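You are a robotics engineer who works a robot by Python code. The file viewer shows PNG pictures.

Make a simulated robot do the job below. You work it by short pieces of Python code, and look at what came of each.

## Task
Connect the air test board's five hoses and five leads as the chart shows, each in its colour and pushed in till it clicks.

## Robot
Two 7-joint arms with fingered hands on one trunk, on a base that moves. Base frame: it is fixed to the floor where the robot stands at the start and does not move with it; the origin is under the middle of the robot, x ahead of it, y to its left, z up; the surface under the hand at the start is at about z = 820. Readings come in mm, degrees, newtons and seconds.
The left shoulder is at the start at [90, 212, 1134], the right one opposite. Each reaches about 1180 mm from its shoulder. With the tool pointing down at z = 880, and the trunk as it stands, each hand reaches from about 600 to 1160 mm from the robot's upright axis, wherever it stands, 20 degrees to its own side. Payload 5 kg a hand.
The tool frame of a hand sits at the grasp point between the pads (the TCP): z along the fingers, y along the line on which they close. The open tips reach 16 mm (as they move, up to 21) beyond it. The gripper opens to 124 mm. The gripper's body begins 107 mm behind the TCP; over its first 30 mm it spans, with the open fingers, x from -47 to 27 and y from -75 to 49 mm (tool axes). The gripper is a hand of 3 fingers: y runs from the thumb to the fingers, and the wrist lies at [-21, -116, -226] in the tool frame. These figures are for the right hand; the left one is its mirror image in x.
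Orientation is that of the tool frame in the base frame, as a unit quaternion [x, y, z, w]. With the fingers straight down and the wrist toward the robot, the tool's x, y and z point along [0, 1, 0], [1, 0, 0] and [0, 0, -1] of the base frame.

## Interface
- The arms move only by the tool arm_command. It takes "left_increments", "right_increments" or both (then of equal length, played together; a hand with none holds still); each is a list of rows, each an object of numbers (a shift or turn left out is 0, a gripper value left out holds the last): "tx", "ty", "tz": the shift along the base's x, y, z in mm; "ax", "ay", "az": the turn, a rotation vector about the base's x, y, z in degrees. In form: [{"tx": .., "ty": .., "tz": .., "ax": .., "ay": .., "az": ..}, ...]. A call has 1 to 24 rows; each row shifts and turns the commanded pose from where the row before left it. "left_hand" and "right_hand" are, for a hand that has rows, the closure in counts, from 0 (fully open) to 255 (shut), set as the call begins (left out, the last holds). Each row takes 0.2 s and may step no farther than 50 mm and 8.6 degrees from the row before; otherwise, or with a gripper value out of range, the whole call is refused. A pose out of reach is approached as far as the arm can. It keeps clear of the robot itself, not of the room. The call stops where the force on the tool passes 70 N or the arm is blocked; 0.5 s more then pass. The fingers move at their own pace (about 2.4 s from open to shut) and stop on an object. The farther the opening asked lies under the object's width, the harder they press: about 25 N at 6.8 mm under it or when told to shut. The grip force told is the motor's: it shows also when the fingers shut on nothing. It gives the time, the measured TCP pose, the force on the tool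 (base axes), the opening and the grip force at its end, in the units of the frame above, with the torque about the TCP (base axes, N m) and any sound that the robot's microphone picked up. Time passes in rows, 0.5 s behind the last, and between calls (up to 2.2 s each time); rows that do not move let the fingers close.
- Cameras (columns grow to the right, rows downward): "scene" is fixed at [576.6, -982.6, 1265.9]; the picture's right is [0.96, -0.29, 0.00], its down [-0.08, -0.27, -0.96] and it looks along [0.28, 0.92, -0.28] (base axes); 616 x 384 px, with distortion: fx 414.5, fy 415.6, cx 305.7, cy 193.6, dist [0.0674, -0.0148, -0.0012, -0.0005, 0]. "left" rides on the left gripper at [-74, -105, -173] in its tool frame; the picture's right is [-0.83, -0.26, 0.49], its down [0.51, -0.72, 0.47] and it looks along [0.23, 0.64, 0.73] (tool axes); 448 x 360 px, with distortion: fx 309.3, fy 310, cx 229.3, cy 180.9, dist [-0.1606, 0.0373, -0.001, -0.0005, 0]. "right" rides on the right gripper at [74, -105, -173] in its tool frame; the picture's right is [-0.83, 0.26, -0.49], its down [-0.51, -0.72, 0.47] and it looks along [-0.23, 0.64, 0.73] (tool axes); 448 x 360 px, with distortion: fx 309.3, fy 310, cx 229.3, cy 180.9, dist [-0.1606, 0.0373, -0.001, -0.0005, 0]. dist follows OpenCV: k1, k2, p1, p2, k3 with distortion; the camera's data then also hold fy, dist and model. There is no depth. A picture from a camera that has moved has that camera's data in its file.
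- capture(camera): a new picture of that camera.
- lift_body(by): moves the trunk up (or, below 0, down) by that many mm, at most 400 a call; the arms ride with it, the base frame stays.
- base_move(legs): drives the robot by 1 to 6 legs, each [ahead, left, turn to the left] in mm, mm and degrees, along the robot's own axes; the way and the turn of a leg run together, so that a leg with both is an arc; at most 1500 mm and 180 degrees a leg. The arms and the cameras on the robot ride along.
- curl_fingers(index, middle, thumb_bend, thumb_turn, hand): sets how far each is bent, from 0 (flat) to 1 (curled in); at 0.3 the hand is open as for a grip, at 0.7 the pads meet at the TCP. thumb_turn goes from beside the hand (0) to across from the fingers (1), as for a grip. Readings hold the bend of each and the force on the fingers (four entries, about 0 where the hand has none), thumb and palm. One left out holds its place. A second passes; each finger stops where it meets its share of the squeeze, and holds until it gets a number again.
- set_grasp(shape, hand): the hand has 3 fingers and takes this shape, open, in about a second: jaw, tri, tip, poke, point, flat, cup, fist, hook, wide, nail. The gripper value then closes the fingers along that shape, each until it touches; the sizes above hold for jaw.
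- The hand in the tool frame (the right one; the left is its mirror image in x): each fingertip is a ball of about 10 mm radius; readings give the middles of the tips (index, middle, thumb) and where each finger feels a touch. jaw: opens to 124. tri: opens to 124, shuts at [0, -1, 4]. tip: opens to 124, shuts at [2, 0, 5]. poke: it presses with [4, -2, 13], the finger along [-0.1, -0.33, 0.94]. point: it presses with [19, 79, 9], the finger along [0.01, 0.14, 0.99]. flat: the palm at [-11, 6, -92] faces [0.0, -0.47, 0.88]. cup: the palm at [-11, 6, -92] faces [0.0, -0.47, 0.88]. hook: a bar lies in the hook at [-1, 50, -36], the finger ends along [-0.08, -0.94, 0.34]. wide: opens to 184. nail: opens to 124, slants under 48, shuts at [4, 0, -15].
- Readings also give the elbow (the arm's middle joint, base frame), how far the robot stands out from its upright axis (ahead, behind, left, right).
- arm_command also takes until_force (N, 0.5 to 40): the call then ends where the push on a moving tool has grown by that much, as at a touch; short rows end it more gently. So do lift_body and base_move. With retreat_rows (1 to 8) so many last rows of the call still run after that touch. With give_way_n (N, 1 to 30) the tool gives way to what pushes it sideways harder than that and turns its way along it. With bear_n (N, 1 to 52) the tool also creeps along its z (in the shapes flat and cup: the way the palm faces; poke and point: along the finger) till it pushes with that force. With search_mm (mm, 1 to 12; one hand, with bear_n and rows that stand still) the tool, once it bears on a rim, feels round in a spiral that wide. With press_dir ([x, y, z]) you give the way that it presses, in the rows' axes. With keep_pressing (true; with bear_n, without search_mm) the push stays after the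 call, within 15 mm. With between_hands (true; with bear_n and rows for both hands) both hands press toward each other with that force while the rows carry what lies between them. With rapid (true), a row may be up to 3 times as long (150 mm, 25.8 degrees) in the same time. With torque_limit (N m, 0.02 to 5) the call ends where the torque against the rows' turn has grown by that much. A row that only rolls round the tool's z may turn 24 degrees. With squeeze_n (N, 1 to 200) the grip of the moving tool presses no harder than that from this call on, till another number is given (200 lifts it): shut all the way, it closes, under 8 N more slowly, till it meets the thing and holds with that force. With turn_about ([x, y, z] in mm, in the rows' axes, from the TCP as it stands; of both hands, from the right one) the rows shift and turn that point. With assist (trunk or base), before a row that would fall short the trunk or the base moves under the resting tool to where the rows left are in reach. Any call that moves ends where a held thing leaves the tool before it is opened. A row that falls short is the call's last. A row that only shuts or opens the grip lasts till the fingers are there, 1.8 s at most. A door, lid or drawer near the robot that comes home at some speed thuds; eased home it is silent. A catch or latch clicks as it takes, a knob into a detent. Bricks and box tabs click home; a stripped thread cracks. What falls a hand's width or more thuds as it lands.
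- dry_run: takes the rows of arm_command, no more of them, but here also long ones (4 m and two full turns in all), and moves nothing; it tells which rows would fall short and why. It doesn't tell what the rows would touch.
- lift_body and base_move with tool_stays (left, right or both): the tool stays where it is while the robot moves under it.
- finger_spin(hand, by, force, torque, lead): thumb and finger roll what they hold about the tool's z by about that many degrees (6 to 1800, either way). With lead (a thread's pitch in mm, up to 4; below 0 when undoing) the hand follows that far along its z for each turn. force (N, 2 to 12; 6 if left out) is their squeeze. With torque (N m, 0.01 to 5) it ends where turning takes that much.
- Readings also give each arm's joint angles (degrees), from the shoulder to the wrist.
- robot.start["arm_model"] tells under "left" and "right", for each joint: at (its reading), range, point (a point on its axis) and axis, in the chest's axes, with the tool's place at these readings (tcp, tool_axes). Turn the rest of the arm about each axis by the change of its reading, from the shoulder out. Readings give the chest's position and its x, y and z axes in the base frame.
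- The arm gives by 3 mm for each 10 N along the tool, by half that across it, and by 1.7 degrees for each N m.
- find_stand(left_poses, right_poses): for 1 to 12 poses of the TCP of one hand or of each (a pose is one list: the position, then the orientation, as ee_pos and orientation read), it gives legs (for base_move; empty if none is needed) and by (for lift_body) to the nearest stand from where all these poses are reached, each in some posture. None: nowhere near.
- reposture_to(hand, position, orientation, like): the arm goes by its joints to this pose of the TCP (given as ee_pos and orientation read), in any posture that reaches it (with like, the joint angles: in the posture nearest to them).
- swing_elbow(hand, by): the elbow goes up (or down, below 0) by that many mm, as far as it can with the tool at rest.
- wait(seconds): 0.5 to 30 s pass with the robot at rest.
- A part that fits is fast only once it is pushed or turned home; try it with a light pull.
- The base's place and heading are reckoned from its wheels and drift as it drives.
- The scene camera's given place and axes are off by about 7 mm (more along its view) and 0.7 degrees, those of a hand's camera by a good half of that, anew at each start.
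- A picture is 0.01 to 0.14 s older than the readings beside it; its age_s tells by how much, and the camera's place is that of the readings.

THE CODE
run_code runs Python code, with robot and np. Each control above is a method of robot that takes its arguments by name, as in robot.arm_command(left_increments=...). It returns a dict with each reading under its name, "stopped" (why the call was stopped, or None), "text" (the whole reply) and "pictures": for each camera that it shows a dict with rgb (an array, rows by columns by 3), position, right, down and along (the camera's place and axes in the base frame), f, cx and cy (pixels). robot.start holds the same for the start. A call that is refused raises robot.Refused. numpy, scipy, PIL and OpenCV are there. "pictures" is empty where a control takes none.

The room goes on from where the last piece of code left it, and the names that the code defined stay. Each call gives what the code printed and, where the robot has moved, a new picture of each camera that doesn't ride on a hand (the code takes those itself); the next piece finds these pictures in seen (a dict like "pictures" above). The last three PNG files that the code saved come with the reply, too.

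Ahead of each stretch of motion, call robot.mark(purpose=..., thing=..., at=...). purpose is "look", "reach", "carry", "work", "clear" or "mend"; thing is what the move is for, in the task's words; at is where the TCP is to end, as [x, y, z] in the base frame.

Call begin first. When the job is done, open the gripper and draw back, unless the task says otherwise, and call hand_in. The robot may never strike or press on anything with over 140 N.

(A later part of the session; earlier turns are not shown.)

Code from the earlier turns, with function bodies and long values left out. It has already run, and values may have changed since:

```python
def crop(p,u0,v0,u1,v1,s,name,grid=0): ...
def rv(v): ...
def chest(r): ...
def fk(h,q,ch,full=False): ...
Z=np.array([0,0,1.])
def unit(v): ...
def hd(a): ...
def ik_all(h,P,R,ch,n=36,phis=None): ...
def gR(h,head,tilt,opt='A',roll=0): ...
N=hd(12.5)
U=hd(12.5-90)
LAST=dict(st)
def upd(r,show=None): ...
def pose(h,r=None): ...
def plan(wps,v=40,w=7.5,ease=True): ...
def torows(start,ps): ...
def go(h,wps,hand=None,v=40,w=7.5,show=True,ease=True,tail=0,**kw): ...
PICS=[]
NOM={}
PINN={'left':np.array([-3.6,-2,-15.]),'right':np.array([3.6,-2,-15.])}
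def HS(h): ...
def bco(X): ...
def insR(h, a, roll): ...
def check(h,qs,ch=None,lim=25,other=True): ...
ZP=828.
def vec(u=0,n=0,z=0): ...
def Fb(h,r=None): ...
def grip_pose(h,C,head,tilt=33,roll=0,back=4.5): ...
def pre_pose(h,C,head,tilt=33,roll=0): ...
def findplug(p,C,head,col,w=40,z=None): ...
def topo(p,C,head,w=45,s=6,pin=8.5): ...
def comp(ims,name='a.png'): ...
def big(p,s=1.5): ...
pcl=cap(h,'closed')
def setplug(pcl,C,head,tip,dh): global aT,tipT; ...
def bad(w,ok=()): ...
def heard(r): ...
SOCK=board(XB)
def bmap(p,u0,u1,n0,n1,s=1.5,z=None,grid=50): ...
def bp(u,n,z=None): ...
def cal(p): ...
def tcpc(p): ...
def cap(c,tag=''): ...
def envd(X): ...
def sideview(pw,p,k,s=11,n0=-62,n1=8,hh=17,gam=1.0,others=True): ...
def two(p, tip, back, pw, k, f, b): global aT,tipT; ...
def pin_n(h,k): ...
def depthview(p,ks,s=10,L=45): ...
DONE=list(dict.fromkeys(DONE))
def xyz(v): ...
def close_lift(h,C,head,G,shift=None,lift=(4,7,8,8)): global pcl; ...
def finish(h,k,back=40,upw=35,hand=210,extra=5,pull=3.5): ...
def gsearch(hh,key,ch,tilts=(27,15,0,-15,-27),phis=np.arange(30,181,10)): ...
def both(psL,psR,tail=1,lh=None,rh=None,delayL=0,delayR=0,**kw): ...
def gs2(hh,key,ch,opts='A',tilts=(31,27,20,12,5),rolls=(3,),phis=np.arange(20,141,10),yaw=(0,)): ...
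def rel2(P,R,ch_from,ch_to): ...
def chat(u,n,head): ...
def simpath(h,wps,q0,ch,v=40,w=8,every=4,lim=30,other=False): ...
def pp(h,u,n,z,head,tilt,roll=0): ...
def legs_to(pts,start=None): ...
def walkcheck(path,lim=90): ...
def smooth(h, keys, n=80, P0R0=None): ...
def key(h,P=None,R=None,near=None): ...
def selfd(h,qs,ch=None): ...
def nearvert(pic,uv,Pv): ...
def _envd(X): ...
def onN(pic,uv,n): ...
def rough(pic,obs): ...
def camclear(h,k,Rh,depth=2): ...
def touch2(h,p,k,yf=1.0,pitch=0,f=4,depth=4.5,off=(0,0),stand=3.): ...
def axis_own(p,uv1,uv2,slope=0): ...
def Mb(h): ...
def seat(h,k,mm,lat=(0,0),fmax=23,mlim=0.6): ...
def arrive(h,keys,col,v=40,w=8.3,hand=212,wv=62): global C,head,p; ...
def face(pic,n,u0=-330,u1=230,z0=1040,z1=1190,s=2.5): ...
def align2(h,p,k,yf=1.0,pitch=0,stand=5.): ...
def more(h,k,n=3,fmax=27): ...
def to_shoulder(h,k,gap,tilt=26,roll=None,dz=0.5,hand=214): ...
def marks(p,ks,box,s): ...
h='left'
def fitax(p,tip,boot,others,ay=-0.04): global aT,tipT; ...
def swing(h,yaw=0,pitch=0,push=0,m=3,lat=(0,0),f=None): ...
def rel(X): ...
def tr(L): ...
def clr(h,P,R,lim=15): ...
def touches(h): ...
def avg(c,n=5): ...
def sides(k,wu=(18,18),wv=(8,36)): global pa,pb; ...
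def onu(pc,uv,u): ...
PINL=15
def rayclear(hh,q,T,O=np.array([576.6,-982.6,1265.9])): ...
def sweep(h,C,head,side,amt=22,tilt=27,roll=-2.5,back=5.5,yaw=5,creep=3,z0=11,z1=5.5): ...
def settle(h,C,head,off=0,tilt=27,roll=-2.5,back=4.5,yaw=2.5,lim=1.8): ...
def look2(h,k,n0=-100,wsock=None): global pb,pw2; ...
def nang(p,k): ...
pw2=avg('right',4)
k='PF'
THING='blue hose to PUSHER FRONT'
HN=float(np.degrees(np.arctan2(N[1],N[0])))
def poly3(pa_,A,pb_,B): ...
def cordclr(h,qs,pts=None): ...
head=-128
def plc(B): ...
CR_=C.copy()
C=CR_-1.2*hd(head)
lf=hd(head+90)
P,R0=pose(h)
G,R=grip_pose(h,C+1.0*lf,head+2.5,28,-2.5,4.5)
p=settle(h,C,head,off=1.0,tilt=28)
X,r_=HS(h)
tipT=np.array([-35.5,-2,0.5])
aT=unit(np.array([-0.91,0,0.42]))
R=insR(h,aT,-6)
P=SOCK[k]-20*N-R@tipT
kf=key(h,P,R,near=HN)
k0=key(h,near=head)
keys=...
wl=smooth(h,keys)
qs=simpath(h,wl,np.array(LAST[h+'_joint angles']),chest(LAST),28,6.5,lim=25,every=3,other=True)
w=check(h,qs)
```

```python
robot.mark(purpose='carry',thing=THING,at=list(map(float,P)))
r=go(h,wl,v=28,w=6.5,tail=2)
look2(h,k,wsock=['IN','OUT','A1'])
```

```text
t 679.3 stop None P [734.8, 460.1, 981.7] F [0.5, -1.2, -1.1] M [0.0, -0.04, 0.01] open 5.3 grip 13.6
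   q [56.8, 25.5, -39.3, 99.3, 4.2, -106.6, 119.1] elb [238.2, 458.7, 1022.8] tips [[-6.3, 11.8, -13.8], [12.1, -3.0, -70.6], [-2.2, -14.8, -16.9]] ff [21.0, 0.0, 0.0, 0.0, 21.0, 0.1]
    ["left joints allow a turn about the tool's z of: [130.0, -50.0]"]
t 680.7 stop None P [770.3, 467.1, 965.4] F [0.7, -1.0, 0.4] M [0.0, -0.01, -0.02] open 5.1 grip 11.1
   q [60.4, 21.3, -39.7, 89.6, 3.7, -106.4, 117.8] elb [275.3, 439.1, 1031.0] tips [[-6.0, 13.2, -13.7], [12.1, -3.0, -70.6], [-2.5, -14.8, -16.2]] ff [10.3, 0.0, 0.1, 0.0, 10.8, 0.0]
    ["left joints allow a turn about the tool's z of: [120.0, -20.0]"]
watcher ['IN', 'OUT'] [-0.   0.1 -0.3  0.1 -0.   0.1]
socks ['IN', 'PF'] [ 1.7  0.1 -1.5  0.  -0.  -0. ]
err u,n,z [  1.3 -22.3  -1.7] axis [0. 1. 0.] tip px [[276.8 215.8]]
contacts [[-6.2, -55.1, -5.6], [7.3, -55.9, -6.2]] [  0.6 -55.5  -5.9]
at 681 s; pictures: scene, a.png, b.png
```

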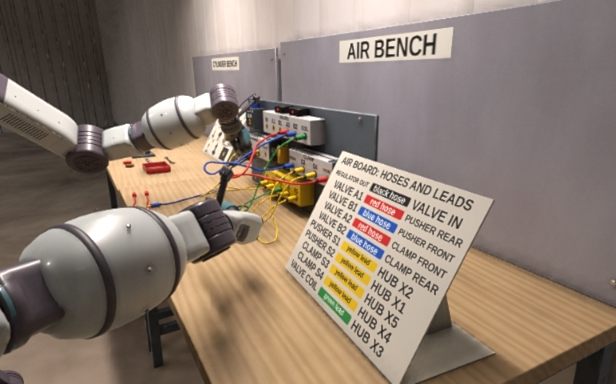

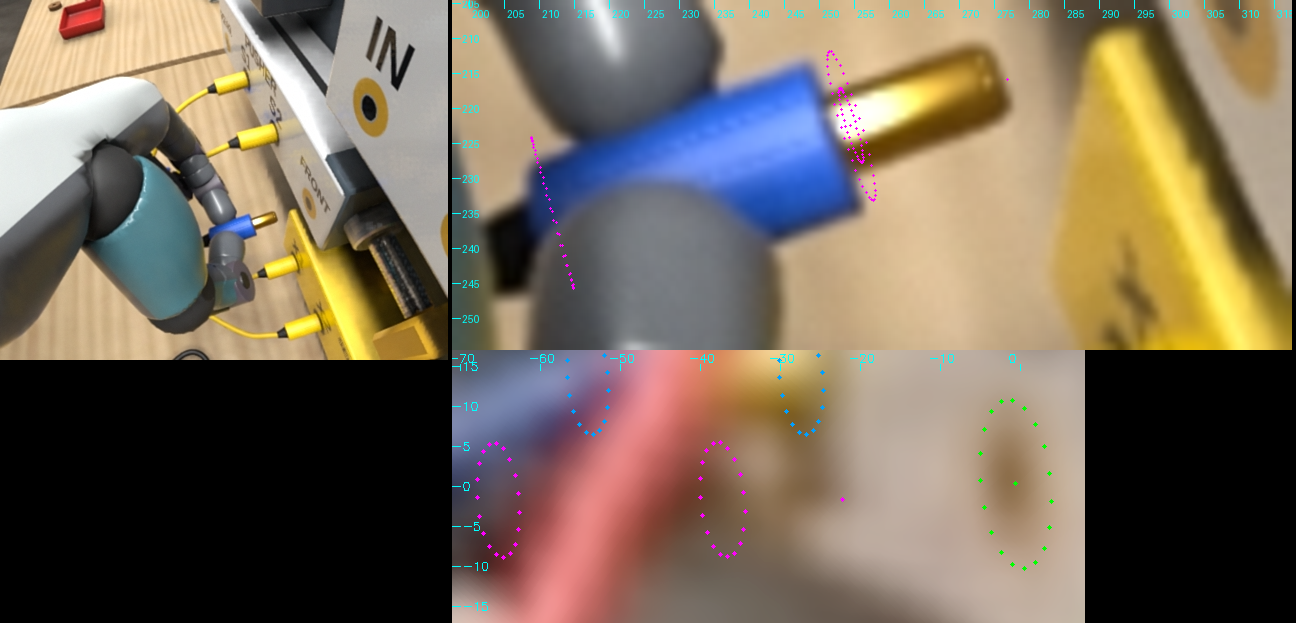

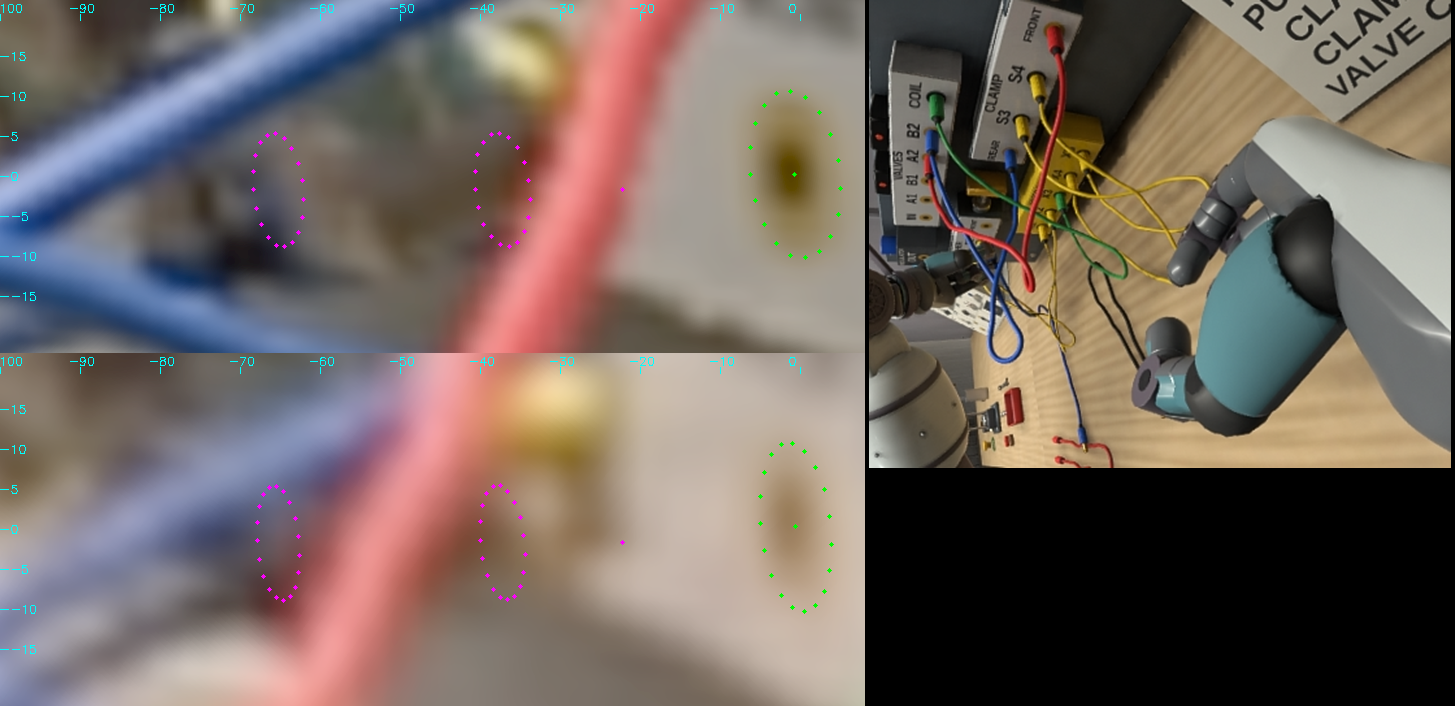

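```python
two(p,(276.8,216.2),(205,240.5),pw2,k,(-23,1.0),(-69,-8.5))
r=align2(h,p,k,0.8,3,stand=6)
look2(h,k,n0=-80,wsock=['IN','OUT','A1']); print(bco(cal(p)['position']).round())
```

```text
tipT [-36.   -4.1  -2.5] aT [-0.972 -0.078  0.22 ] axis [0.057 0.975 0.217] err [  3.  -23.1   1.5]
None [ 0.1 -0.  -0.3] 11.6 [63.8, 18.8, -40.4, 83.1, 4.4, -108.3, 117.8]
watcher ['IN'] [-0.1  0.3 -0.1  0.   0.   0. ]
socks ['IN', 'A1'] [ 1.1  1.3 -1.2  0.1  0.   0.1]
err u,n,z [ 0.8 -4.9  0. ] axis [0.01 0.99 0.16] tip px [[276.8 216.2]]
contacts [[-6.7, -38.2, -4.8], [6.4, -38.4, -5.9]] [ -0.2 -38.3  -5.4]
[[ -31.  -31. 1158.]]
at 682 s; pictures: scene, a.png, b.png
```

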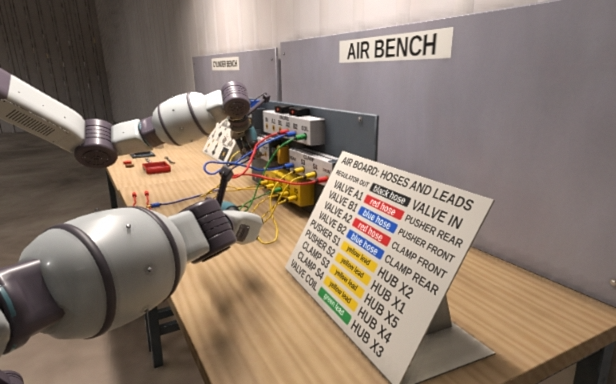

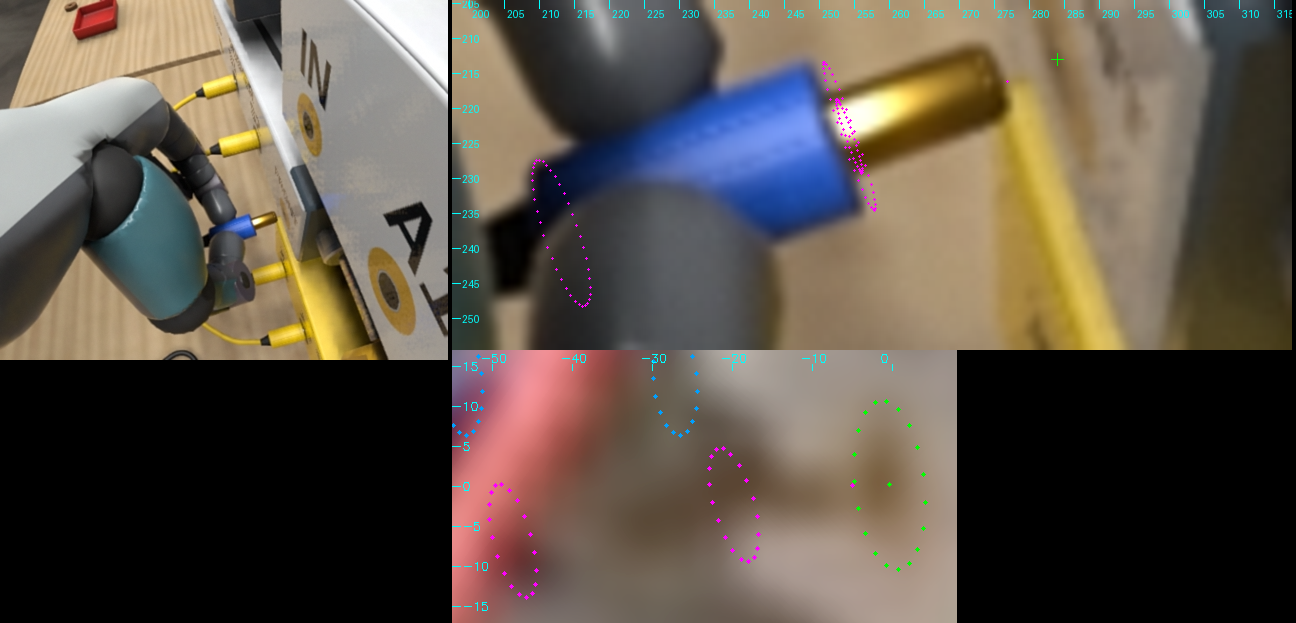

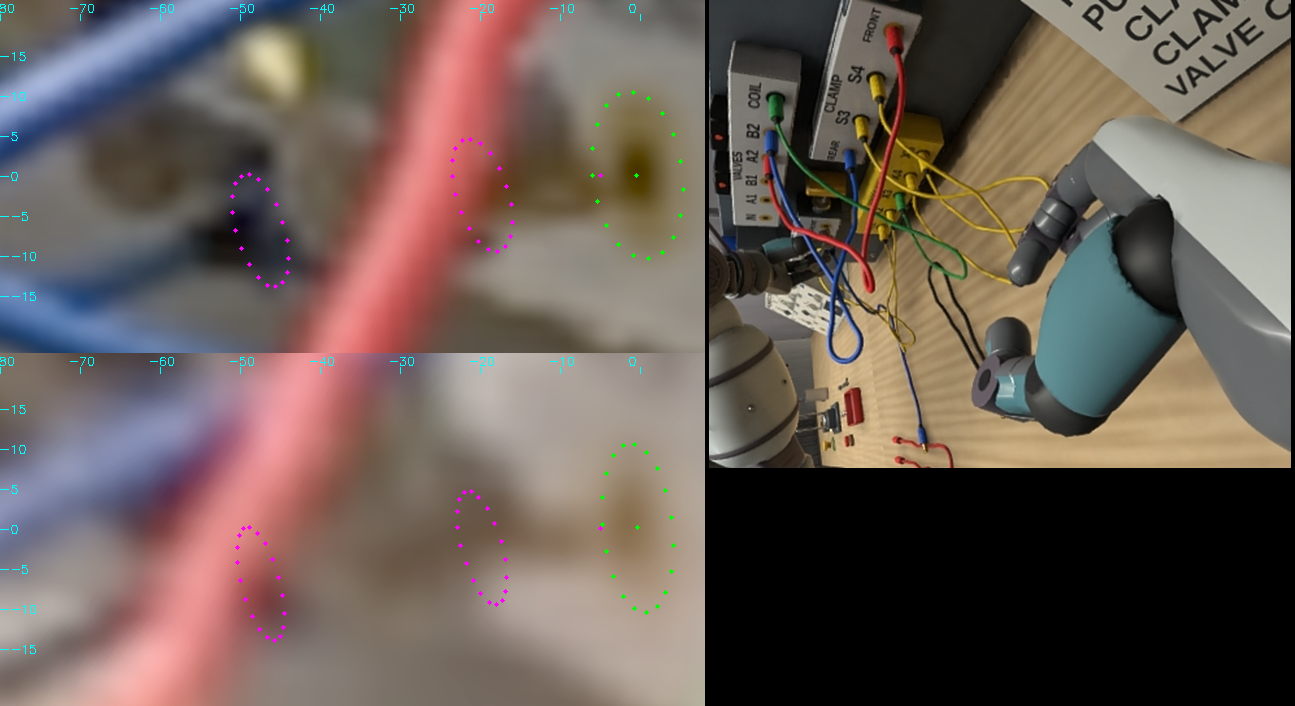

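```python
r=touch2(h,p,k,0,0,f=4,depth=6,off=(0.5,1.0))
p=cap(h,'touch'); print(r['left_opening'],r['left_fingertips'],Mb(h),bco(cal(p)['position']).round())
pw2=avg('right',3)
comp([crop(p,198,190,308,260,6,'tmp.jpg',5),sideview(pw2,p,k,s=8,n0=-70,gam=.6,others=False,hh=22)])
```

```text
touch stopped in row 8 (le [-0.9  6.   4. ] [ 0.4 -0.9 -0.4] grip 19.1 []
5.8 [[-6.0, 13.2, -13.7], [12.1, -3.0, -70.6], [-2.4, -14.1, -17.2]] [ 0.02 -0.01 -0.03] [[ -32.  -23. 1160.]]
at 684 s; pictures: scene, a.png
```

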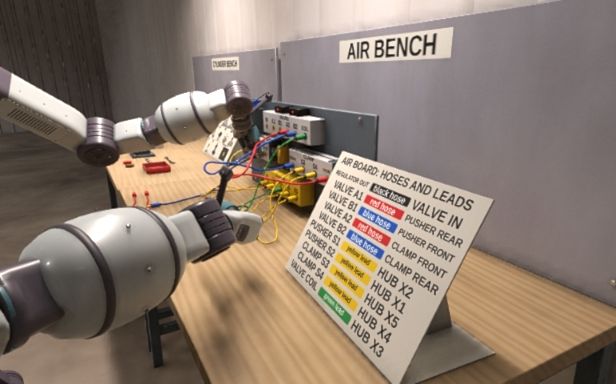

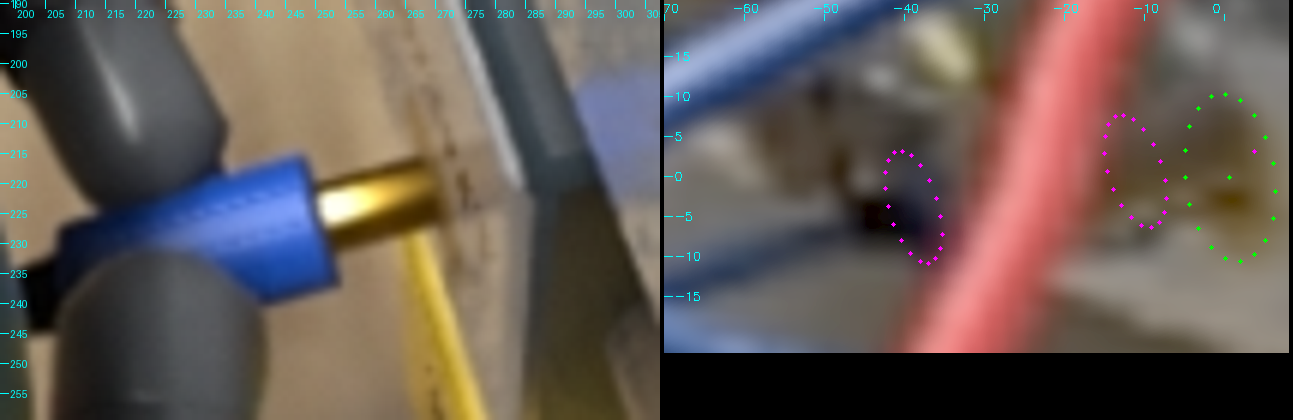

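```python
P,R=pose(h); M0=P+R@PINN[h]; w=np.radians(2.0)*U
ps=[(M0+D-rv(w*t)@R@PINN[h],rv(w*t)@R) for t,D in[(.33,1.3*Z+1*N),(.66,2.4*Z+2.5*N),(1,3.2*Z+4*N),(1,3.2*Z+6*N)]]
r=upd(robot.arm_command(left_increments=torows((P,R),ps)+[{'tx':0.}])); print(pin_n(h,k),Fb(h),Mb(h),r['left_grip_force'],r['left_opening'],heard(r))
p=cap(h,'touch'); print(r['left_fingertips'],bco(cal(p)['position']).round()); pw2=avg('right',3)
comp([crop(p,198,190,308,260,6,'tmp.jpg',5),sideview(pw2,p,k,s=8,n0=-70,gam=.6,others=False,hh=22)])
```

```text
[ -1.7 -25.2   4.8] [ 1.4 -5.8 -0.1] [ 0.02  0.02 -0.04] 25.0 5.2 []
[[-6.0, 13.2, -13.7], [13.2, -1.9, -71.5], [-1.4, -13.5, -16.7]] [[ -34.  -23. 1162.]]
at 686 s; pictures: scene, a.png
```

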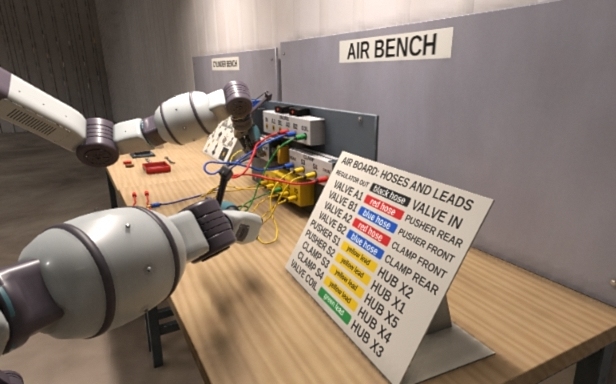

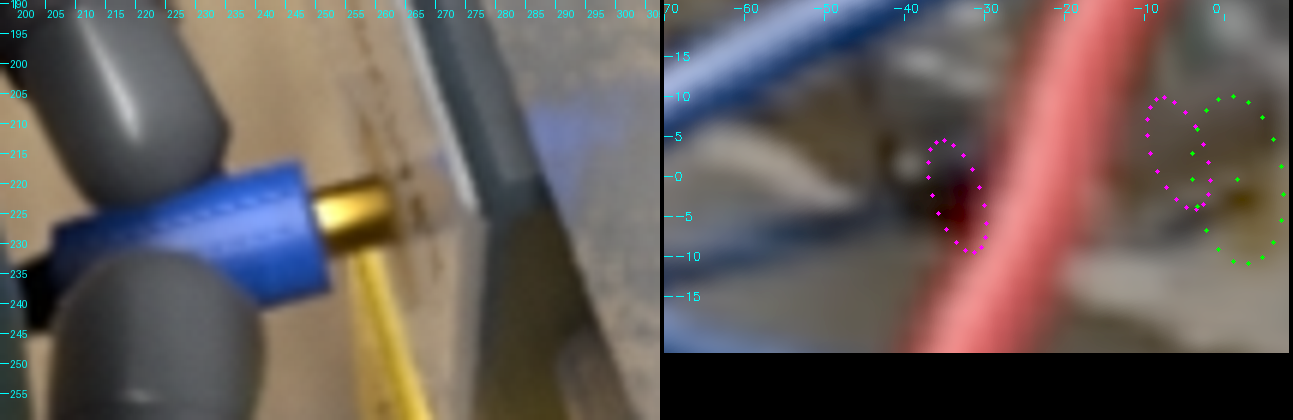

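```python
ok=seat(h,k,4.5,lat=(0.6,1.3)); print(ok,LAST['left_opening'],LAST['left_fingertips'])
p=cap(h,'seat'); print(bco(cal(p)['position']).round()); comp([crop(p,198,190,308,260,6,'tmp.jpg',5)]); P,R=tcpc(p); T_=touches(h); print([rel(P+R@t) for t in T_],rel(P+R@np.mean(T_,0)))
```

```text
seat [ 0.3 13.4  7.3] [  0.4 -10.2  -2.5] [ 0.04  0.02 -0.01] grip 25.3 [] None
seat [-1.1 14.8  8.9] [  1.1 -14.2  -1. ] [0.12 0.04 0.01] grip 24.8 [] None
False 5.3 [[-6.0, 13.2, -13.7], [13.2, -1.9, -71.5], [0.1, -13.8, -17.2]]
[[ -33.  -18. 1164.]]
[array([-10.6, -19.6,  -1.9]), array([  4.8, -18.8,   0. ])] [ -2.9 -19.2  -0.9]
at 687 s; pictures: scene, a.png
```

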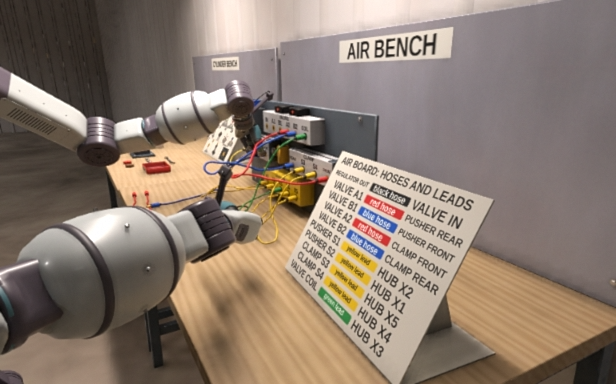

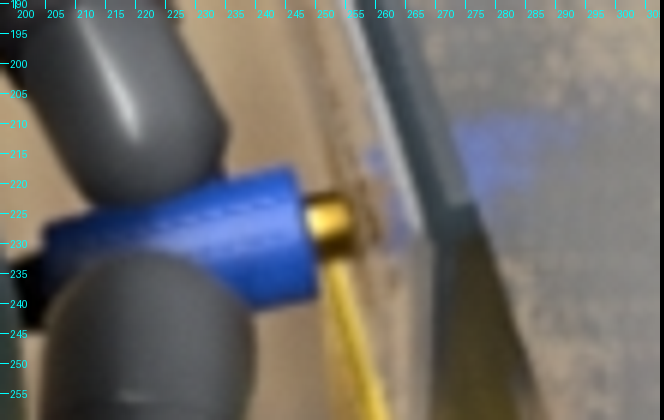

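```python
ok=more(h,k,2,24); print(ok)
p=cap(h,'seat'); print(bco(cal(p)['position']).round()); comp([crop(p,198,190,308,260,6,'tmp.jpg',5)]); print(LAST['left_fingertips']); P,R=tcpc(p); T_=touches(h); print([rel(P+R@t) for t in T_])
```

```text
[ 0.  17.6  7.7] [ -0.4 -12.    1.8] [ 0.09 -0.01 -0.05] grip 24.9 open 5.4 ['heard: snap'] None
True
[[ -34.  -15. 1163.]]
[[-6.0, 13.2, -13.7], [13.2, -1.9, -71.5], [0.1, -13.8, -17.2]]
[array([-10.3, -15.7,  -3.2]), array([  4.1, -17.5,  -1.5])]
at 688 s; pictures: scene, a.png
```

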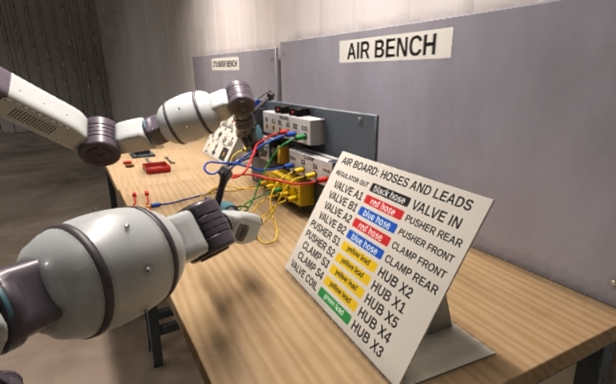

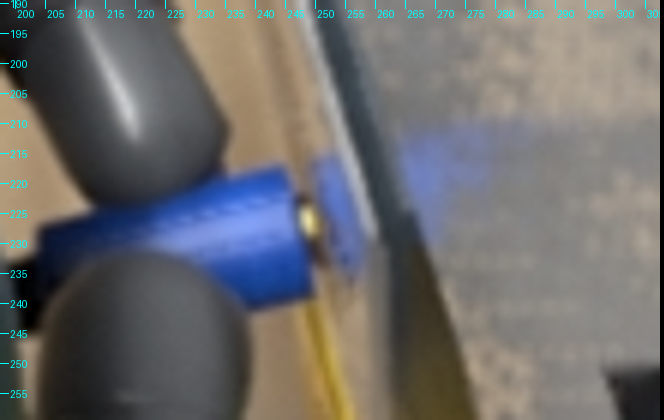

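```python
r=upd(robot.arm_command(left_increments=[vec(0,1.2,0.2)]*2+[{'tx':0.}])); print(Fb(h),Mb(h),heard(r))
p=cap(h,'seat'); a=crop(p,215,200,285,255,7,'tmp.jpg',5)
print(finish(h,k,back=40,upw=35,extra=0,pull=5)); print(DONE)
p=cap(h,'after'); pw=avg('right',3); pb=avg('scene')
comp([a,big(p,1.3)]); comp([bmap(pw,-450,0,-470,-100,s=1.6),bmap(pb,-450,0,-470,-100,s=1.6)],'b.png')
```

```text
[  0.2 -16.3  -0.9] [0.09 0.02 0.06] []
pull [-2.   7.4  2. ] [] 24.2
t 692.2 stop None P [756.7, 466.3, 1004.6] F [0.2, 0.0, -0.6] M [-0.03, -0.03, 0.03] open 23.1 grip 0.1
   q [61.9, 21.1, -38.5, 91.8, 4.1, -112.8, 117.8] elb [284.0, 442.3, 1044.8] tips [[-5.1, 20.8, -13.7], [12.7, -4.1, -56.8], [-3.6, -21.1, -16.7]] ff [0.0, 0.1, 0.0, 0.0, 0.0, 0.0]
    ["left joints allow a turn about the tool's z of: [130.0, -40.0]"]
True
['X1', 'S2', 'X2', 'S1', 'X3', 'X4', 'X5', 'CR', 'B2', 'S3', 'S4', 'COIL', 'CF', 'A2', 'PF']
at 692 s; pictures: scene, a.png, b.png
```

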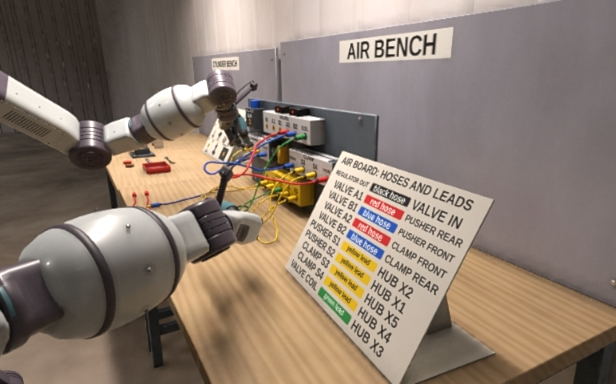

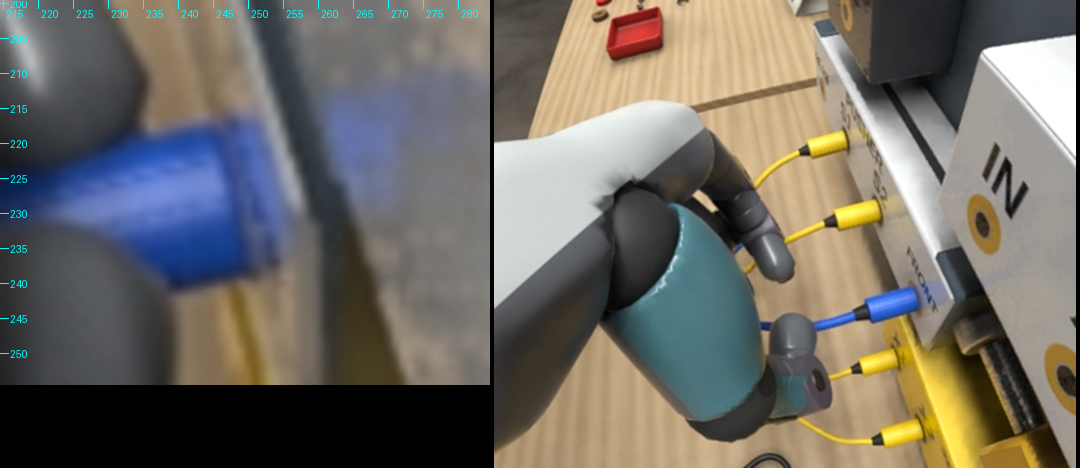

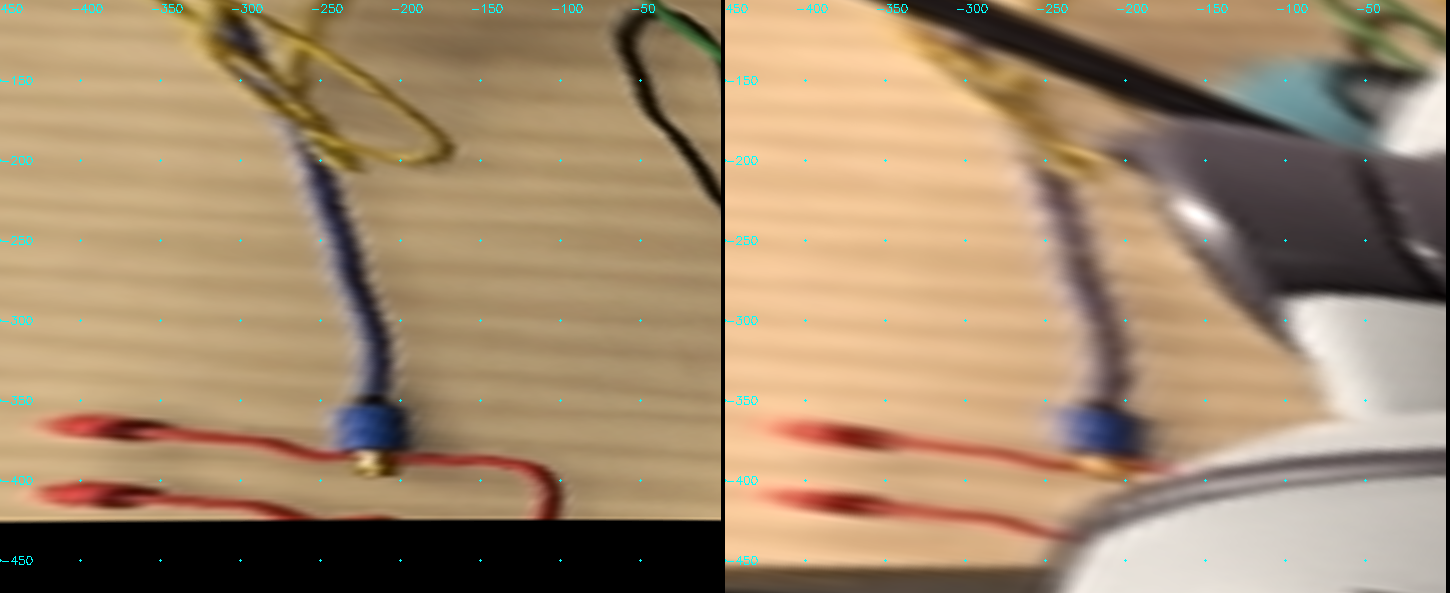

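```python
k='B1'; THING='blue hose from PUSHER FRONT to VALVE B1'
C=bp(-217,-367,ZP); head=HN-181
G,R=grip_pose('left',C,head+3,28,-2.5)
for ph,q,m,E in ik_all('left',G,R,chest(LAST),phis=[30,50,70,90,110]):
    print('  ',ph,q.round(),round(m),bco(E)[0].round())
k0=key(h,near=HN); kf=key(h,*pre_pose(h,C,head,28,-2.5),near=head); print(k0,kf)
keys=[k0,(-135,-170,1035,-35,24,-4),(-190,-290,1000,-115,26,-3),kf]
qs=simpath(h,smooth(h,keys)+[(G,R)],np.array(LAST[h+'_joint angles']),chest(LAST),40,8.3,lim=25,every=3,other=True); print(cordclr(h,qs[2:]))
```

```text
50 [  43.   38.  -24.   79.   84. -111.  -65.] 4 [-334. -688. 1011.]
   50 [ 43.  38. -24.  79. -96. 111. 115.] 4 [-334. -688. 1011.]
   70 [ 53.  48. -47.  79.  99. -97. -65.] 18 [-391. -678. 1083.]
   70 [ 53.  48. -47.  79. -81.  97. 115.] 18 [-391. -678. 1083.]
   90 [ 70.  54. -76.  79. 114. -85. -69.] 30 [-423. -650. 1165.]
   90 [ 70.  54. -76.  79. -66.  85. 111.] 30 [-423. -650. 1165.]
   110 [  91.   53. -109.   79.  131.  -74.  -76.] 33 [-426. -607. 1246.]
   110 [  91.   53. -109.   79.  -49.   74.  104.] 38 [-426. -607. 1246.]
(np.float64(-117.2), np.float64(-71.1), np.float64(1019.9), np.float64(18.6), np.float64(23.6), np.float64(-5.9)) (np.float64(-216.2), np.float64(-320.5), np.float64(886.0), np.float64(-165.4), np.float64(28.0), np.float64(-2.5))
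   0 [-118.  -80. 1022.] [  61.   23.  -38.   95.    6. -111.  115.] m 4 elb [-236. -540. 1044.]
   3 [-125. -127. 1032.] [ 56.  34. -36. 108.  17. -99.  99.] m 16 elb [-311. -604. 1045.]
   6 [-135. -171. 1035.] [ 51.  44. -33. 114.  33. -83.  80.] m 30 elb [-374. -669. 1067.]
   9 [-150. -213. 1031.] [ 48.  54. -30. 113.  54. -68.  54.] m 31 elb [-421. -722. 1102.]
   12 [-169. -254. 1020.] [ 47.  59. -30. 108.  79. -63.  20.] m 36 elb [-442. -746. 1128.]
   15 [-187. -285. 1004.] [ 49.  57. -31.  99.  96. -74. -11.] m 41 elb [-437. -732. 1125.]
   18 [-201. -306.  971.] [ 53.  52. -35.  89. 102. -89. -35.] m 26 elb [-416. -692. 1112.]
   21 [-214. -319.  905.] [  57.   46.  -42.   79.   99. -103.  -59.] m 12 elb [-383. -649. 1094.]
   24 [-217. -363.  831.] [ 51.  47. -44.  79.  97. -99. -65.] m 16 elb [-385. -680. 1073.]
  min m 4 {}
(82, 'iDIP', [-186.0, -37.0, 973.0], 0)
at 692 s; pictures: none, as the robot has not moved
```

```python
arrive(h,keys,'b')
```

```text
t 697.5 stop None P [484.1, 489.9, 870.4] F [-0.4, 0.5, 0.3] M [0.0, -0.03, 0.03] open 21.9 grip 0.1
   q [58.2, 44.5, -44.8, 75.9, 97.9, -104.9, -64.9] elb [140.8, 562.3, 1092.8] tips [[-5.1, 20.8, -13.7], [13.2, -4.7, -55.7], [-3.0, -20.9, -17.0]] ff [0.0, 0.1, 0.0, 0.0, 0.0, 0.0]
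    ["left joints allow a turn about the tool's z of: [100.0, -240.0]"]
t 697.9 stop None P [484.2, 489.9, 870.3] F [0.0, 0.0, -0.3] M [-0.02, -0.03, 0.0] open 21.9 grip 0.1
   q [58.2, 44.5, -44.8, 76.0, 97.9, -104.8, -64.8] elb [138.9, 561.3, 1092.6] tips [[-5.1, 20.8, -13.7], [13.2, -4.7, -55.7], [-3.0, -20.9, -17.0]] ff [0.1, 0.0, 0.0, 0.0, 0.0, 0.0]
    ["left joints allow a turn about the tool's z of: [100.0, -240.0]"]
None
at 698 s; pictures: scene, a.png
```

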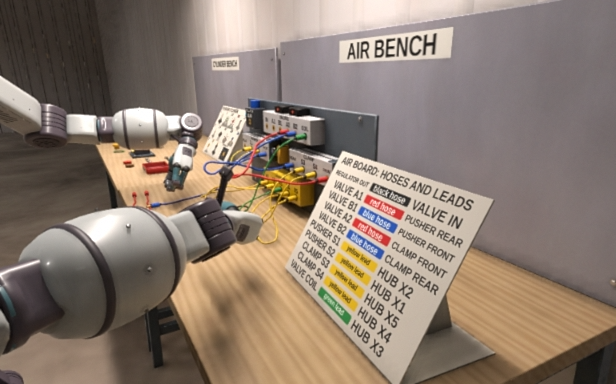

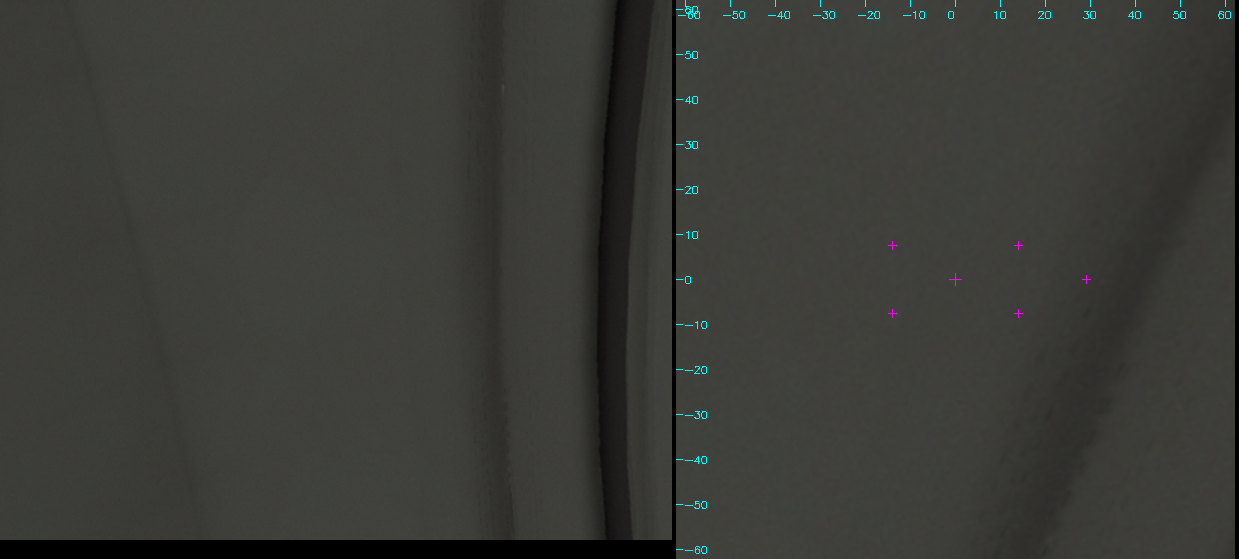

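```python
def camfa(h,q):
    P,R,pts,axs=fk(h,q,chest(LAST),True); E,W=pts[3],pts[5]; fa=axs[4]*np.sign(axs[4]@(W-E)); c=P+R@NOM[h][0]; v=c-W; return round(float(-v@fa)),round(float(np.linalg.norm(v-fa*(v@fa))))
print('now',camfa(h,np.array(LAST['left_joint angles'])))
P,R=pose(h)
for nm,(P_,R_) in(('pre',(P,R)),('grip',grip_pose('left',C,head+3,28,-2.5))):
    for ph,q,m,E in ik_all('left',P_,R_,chest(LAST),phis=[70,90,100,110,120]):
        if q[5]<0: print(nm,ph,q.round(),round(m),bco(E)[0].round(),camfa(h,q))
print(camfa(h,np.array([67.6,43.1,-41.4,51.6,99.8,-93.1,-53.3])),camfa(h,np.array([61,42,-42,60,100,-85,-45.])))
```

```text
now (105, 30)
pre 70 [  62.   47.  -52.   76.  102. -101.  -66.] 14 [-387. -634. 1113.] (104, 34)
pre 90 [ 78.  51. -81.  76. 117. -89. -70.] 26 [-413. -612. 1194.] (97, 51)
pre 100 [ 88.  52. -96.  76. 125. -84. -73.] 31 [-416. -596. 1235.] (92, 59)
pre 110 [  97.   50. -111.   76.  133.  -79.  -77.] 31 [-412. -577. 1275.] (87, 66)
pre 120 [ 105.   47. -125.   76.  142.  -74.  -82.] 22 [-401. -557. 1313.] (81, 73)
grip 70 [ 53.  48. -47.  79.  99. -97. -65.] 18 [-391. -678. 1083.] (102, 40)
grip 90 [ 70.  54. -76.  79. 114. -85. -69.] 30 [-423. -649. 1165.] (93, 58)
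grip 100 [ 80.  55. -93.  79. 122. -79. -72.] 36 [-428. -630. 1206.] (87, 66)
grip 110 [  90.   53. -109.   79.  131.  -74.  -76.] 33 [-426. -607. 1246.] (81, 74)
grip 120 [  99.   51. -124.   79.  140.  -69.  -81.] 23 [-417. -582. 1284.] (74, 80)
(93, 58) (79, 75)
at 698 s; pictures: none, as the robot has not moved
```

```python
r=upd(robot.swing_elbow(hand='left',by=150),'left')
p=cap(h,'pre'); f=findplug(p,C,head,'b'); print(f)
if f: C,head=f[0],f[1]; print('board',bco(C).round(1))
comp([big(p,1.5),topo(p,C,head,w=50,s=6,pin=PINL)])
```

```text
t 700.0 stop None P [484.0, 490.0, 869.9] F [-0.4, 0.3, 0.5] M [0.01, 0.04, 0.0] open 21.9 grip 0.0
   q [89.3, 51.4, -98.7, 75.8, 126.4, -83.1, -73.7] elb [169.1, 613.5, 1242.3] tips [[-5.1, 20.8, -13.7], [13.2, -4.7, -55.7], [-3.0, -20.9, -17.0]] ff [0.0, 0.0, 0.1, 0.0, 0.0, 0.1]
(array([439.00648225, 478.03930526, 828.        ]), np.float64(-145.66278262019677), np.float64(32.35114139834311), np.float64(16.10492060648494))
board [[-214.5 -371.2  828. ]]
at 700 s; pictures: scene, a.png
```

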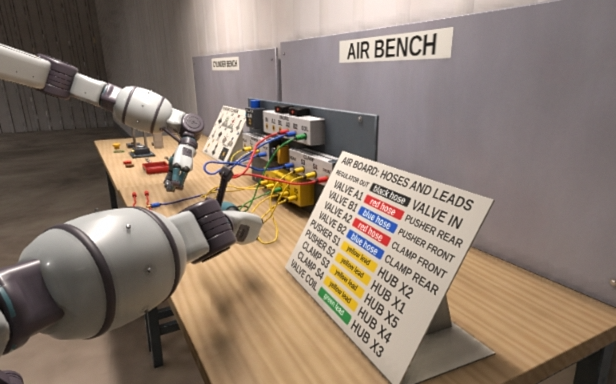

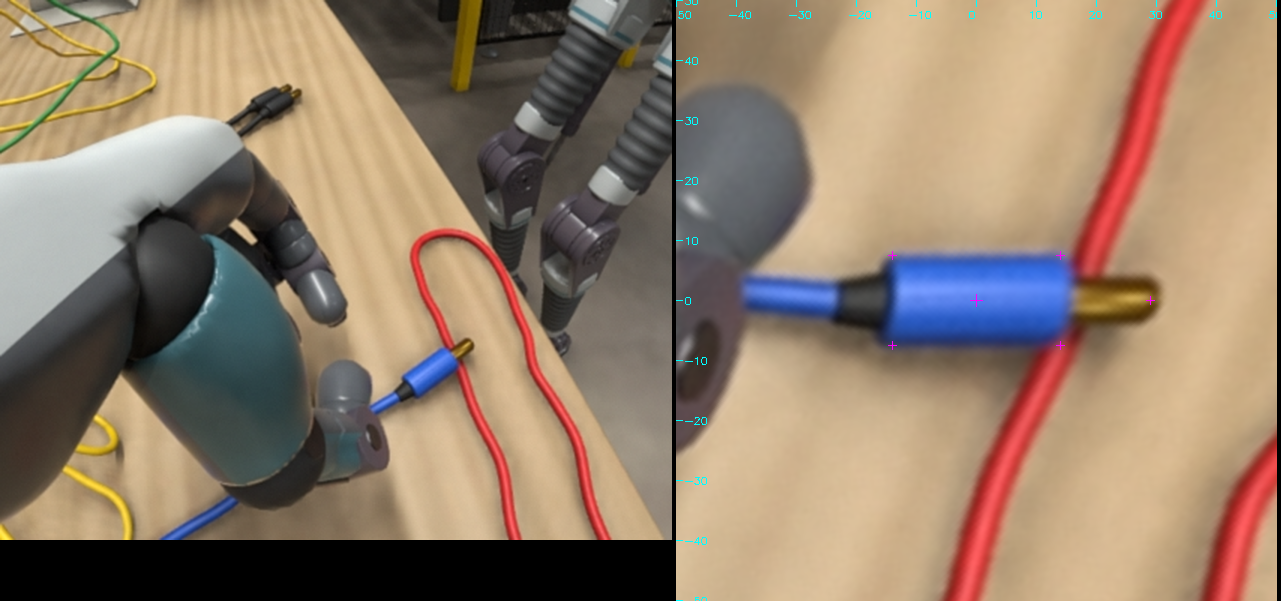

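```python
C=C-1.2*hd(head+90); head-=2
G,R=grip_pose(h,C,head+1,28,-2.5,5.5)
robot.mark(purpose='reach',thing=THING,at=list(map(float,G)))
r=go(h,[(G+24*Z-12*hd(head),R),(G+5*Z-6*hd(head),R)],v=20,w=6,show=False)
p=settle(h,C,head,off=0,tilt=28,back=5.5,yaw=1)
```

```text
down [-1.1  0.3 -0.5] [0.5, 0.3, 2.6] [3.1, 0.0, 0.1, 0.0, 0.0, 0.0]
closed: dz -1.2 open 11.2 grip 12.0
lifted: open 7.7 grip 11.3 None
at 707 s; pictures: scene, a.png
```

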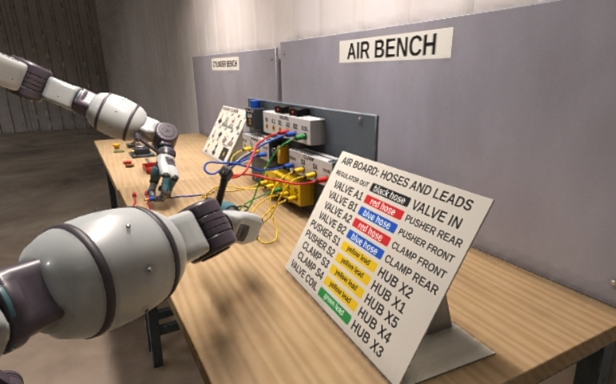

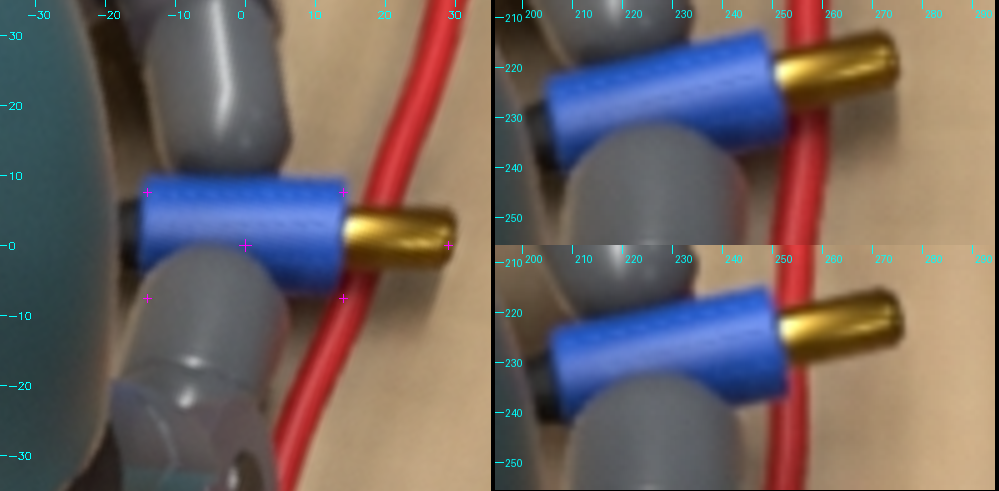

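```python
tipT=np.array([-36.5,-2.5,-2.]); aT=unit(np.array([-0.96,-0.03,0.27]))
R=insR(h,aT,-19); P=SOCK[k]-20*N-R@tipT; kf=key(h,P,R,near=HN); k0=key(h,near=head); print(k0,kf, clr(h,P+39*N,R,25))
keys=[k0,(-208,-362,925,head+16,36,-2),(-170,-310,1050,head+66,46,-4),(-90,-220,1135,head+122,42,-10),(-5,-110,1115,kf[3]-6,kf[4]+8,-17),(9,-70,kf[2]+4,kf[3],kf[4]+1,kf[5]),kf]
wl=smooth(h,keys); qs=simpath(h,wl,np.array(LAST[h+'_joint angles']),chest(LAST),30,7,lim=25,every=3,other=True)
psL=plan([pose(h)]+wl,30,7); print(len(psL))
```

```text
(np.float64(-218.8), np.float64(-367.4), np.float64(854.4), np.float64(-146.8), np.float64(28.1), np.float64(-2.3)) (np.float64(9.4), np.float64(-55.2), np.float64(1085.5), np.float64(17.4), np.float64(15.1), np.float64(-19.0)) {'board': (5, 'itip'), 'pA2': (14, 'tIP'), 'cA2': (19, 'tIP')}
   0 [-217. -367.  871.] [ 84.  62. -96.  86. 129. -69. -60.] m 35 elb [-458. -671. 1241.]
   3 [-203. -358.  946.] [ 87.  68. -95.  92. 136. -63. -42.] m 28 elb [-477. -710. 1268.]
   6 [-190. -339.  999.] [ 90.  73. -94.  99. 138. -51. -25.] m 26 elb [-491. -751. 1288.]
   9 [-173. -314. 1043.] [ 94.  78. -96. 109. 130. -35.  -0.] m 34 elb [-499. -786. 1307.]
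   12 [-150. -287. 1084.] [ 105.   80. -104.  119.   89.  -25.   56.] m 25 elb [-501. -796. 1328.]
   15 [-121. -255. 1120.] [ 107.   75. -101.  127.   51.  -41.  111.] m 17 elb [-495. -757. 1334.]
   18 [ -85. -214. 1135.] [107.  63. -98. 128.  43. -65. 138.] m 16 elb [-465. -663. 1339.]
   21 [ -40. -163. 1128.] [108.  47. -96. 118.  52. -86. 153.] m 19 elb [-392. -545. 1349.]
   24 [   3.  -93. 1104.] [107.  31. -94.  96.  66. -94. 155.] m 17 elb [-298. -459. 1346.]
   26 [   9.  -55. 1086.] [106.  27. -94.  85.  69. -94. 150.] m 21 elb [-265. -438. 1337.]
  min m 16 {('pA2', 'tIP'): (24, 26), ('cA2', 'tIP'): (21, 26)}
27
at 707 s; pictures: none, as the robot has not moved
```

```python
robot.mark(purpose='carry',thing=THING,at=list(map(float,P)))
rowsL=torows(pose(h),psL)
r=upd(robot.arm_command(left_increments=rowsL[:18]),h)
p=cap(h,'apex'); pw=cap('right','w'); comp([big(p,1.4),crop(pw,0,130,220,360,3,'tmp.jpg')])
```

```text
t 710.7 stop None P [613.3, 401.5, 1121.5] F [-0.7, 0.7, -0.9] M [-0.06, -0.03, 0.03] open 7.2 grip 11.3
   q [105.6, 67.9, -97.0, 128.0, 44.1, -57.0, 129.6] elb [50.0, 646.1, 1331.9] tips [[-6.2, 13.2, -15.5], [12.6, -1.9, -70.9], [-4.0, -15.4, -17.1]] ff [15.1, 0.1, 0.0, 0.0, 15.9, 0.0]
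    ["left joints allow a turn about the tool's z of: [360.0, -80.0]"]
at 712 s; pictures: scene, a.png
```

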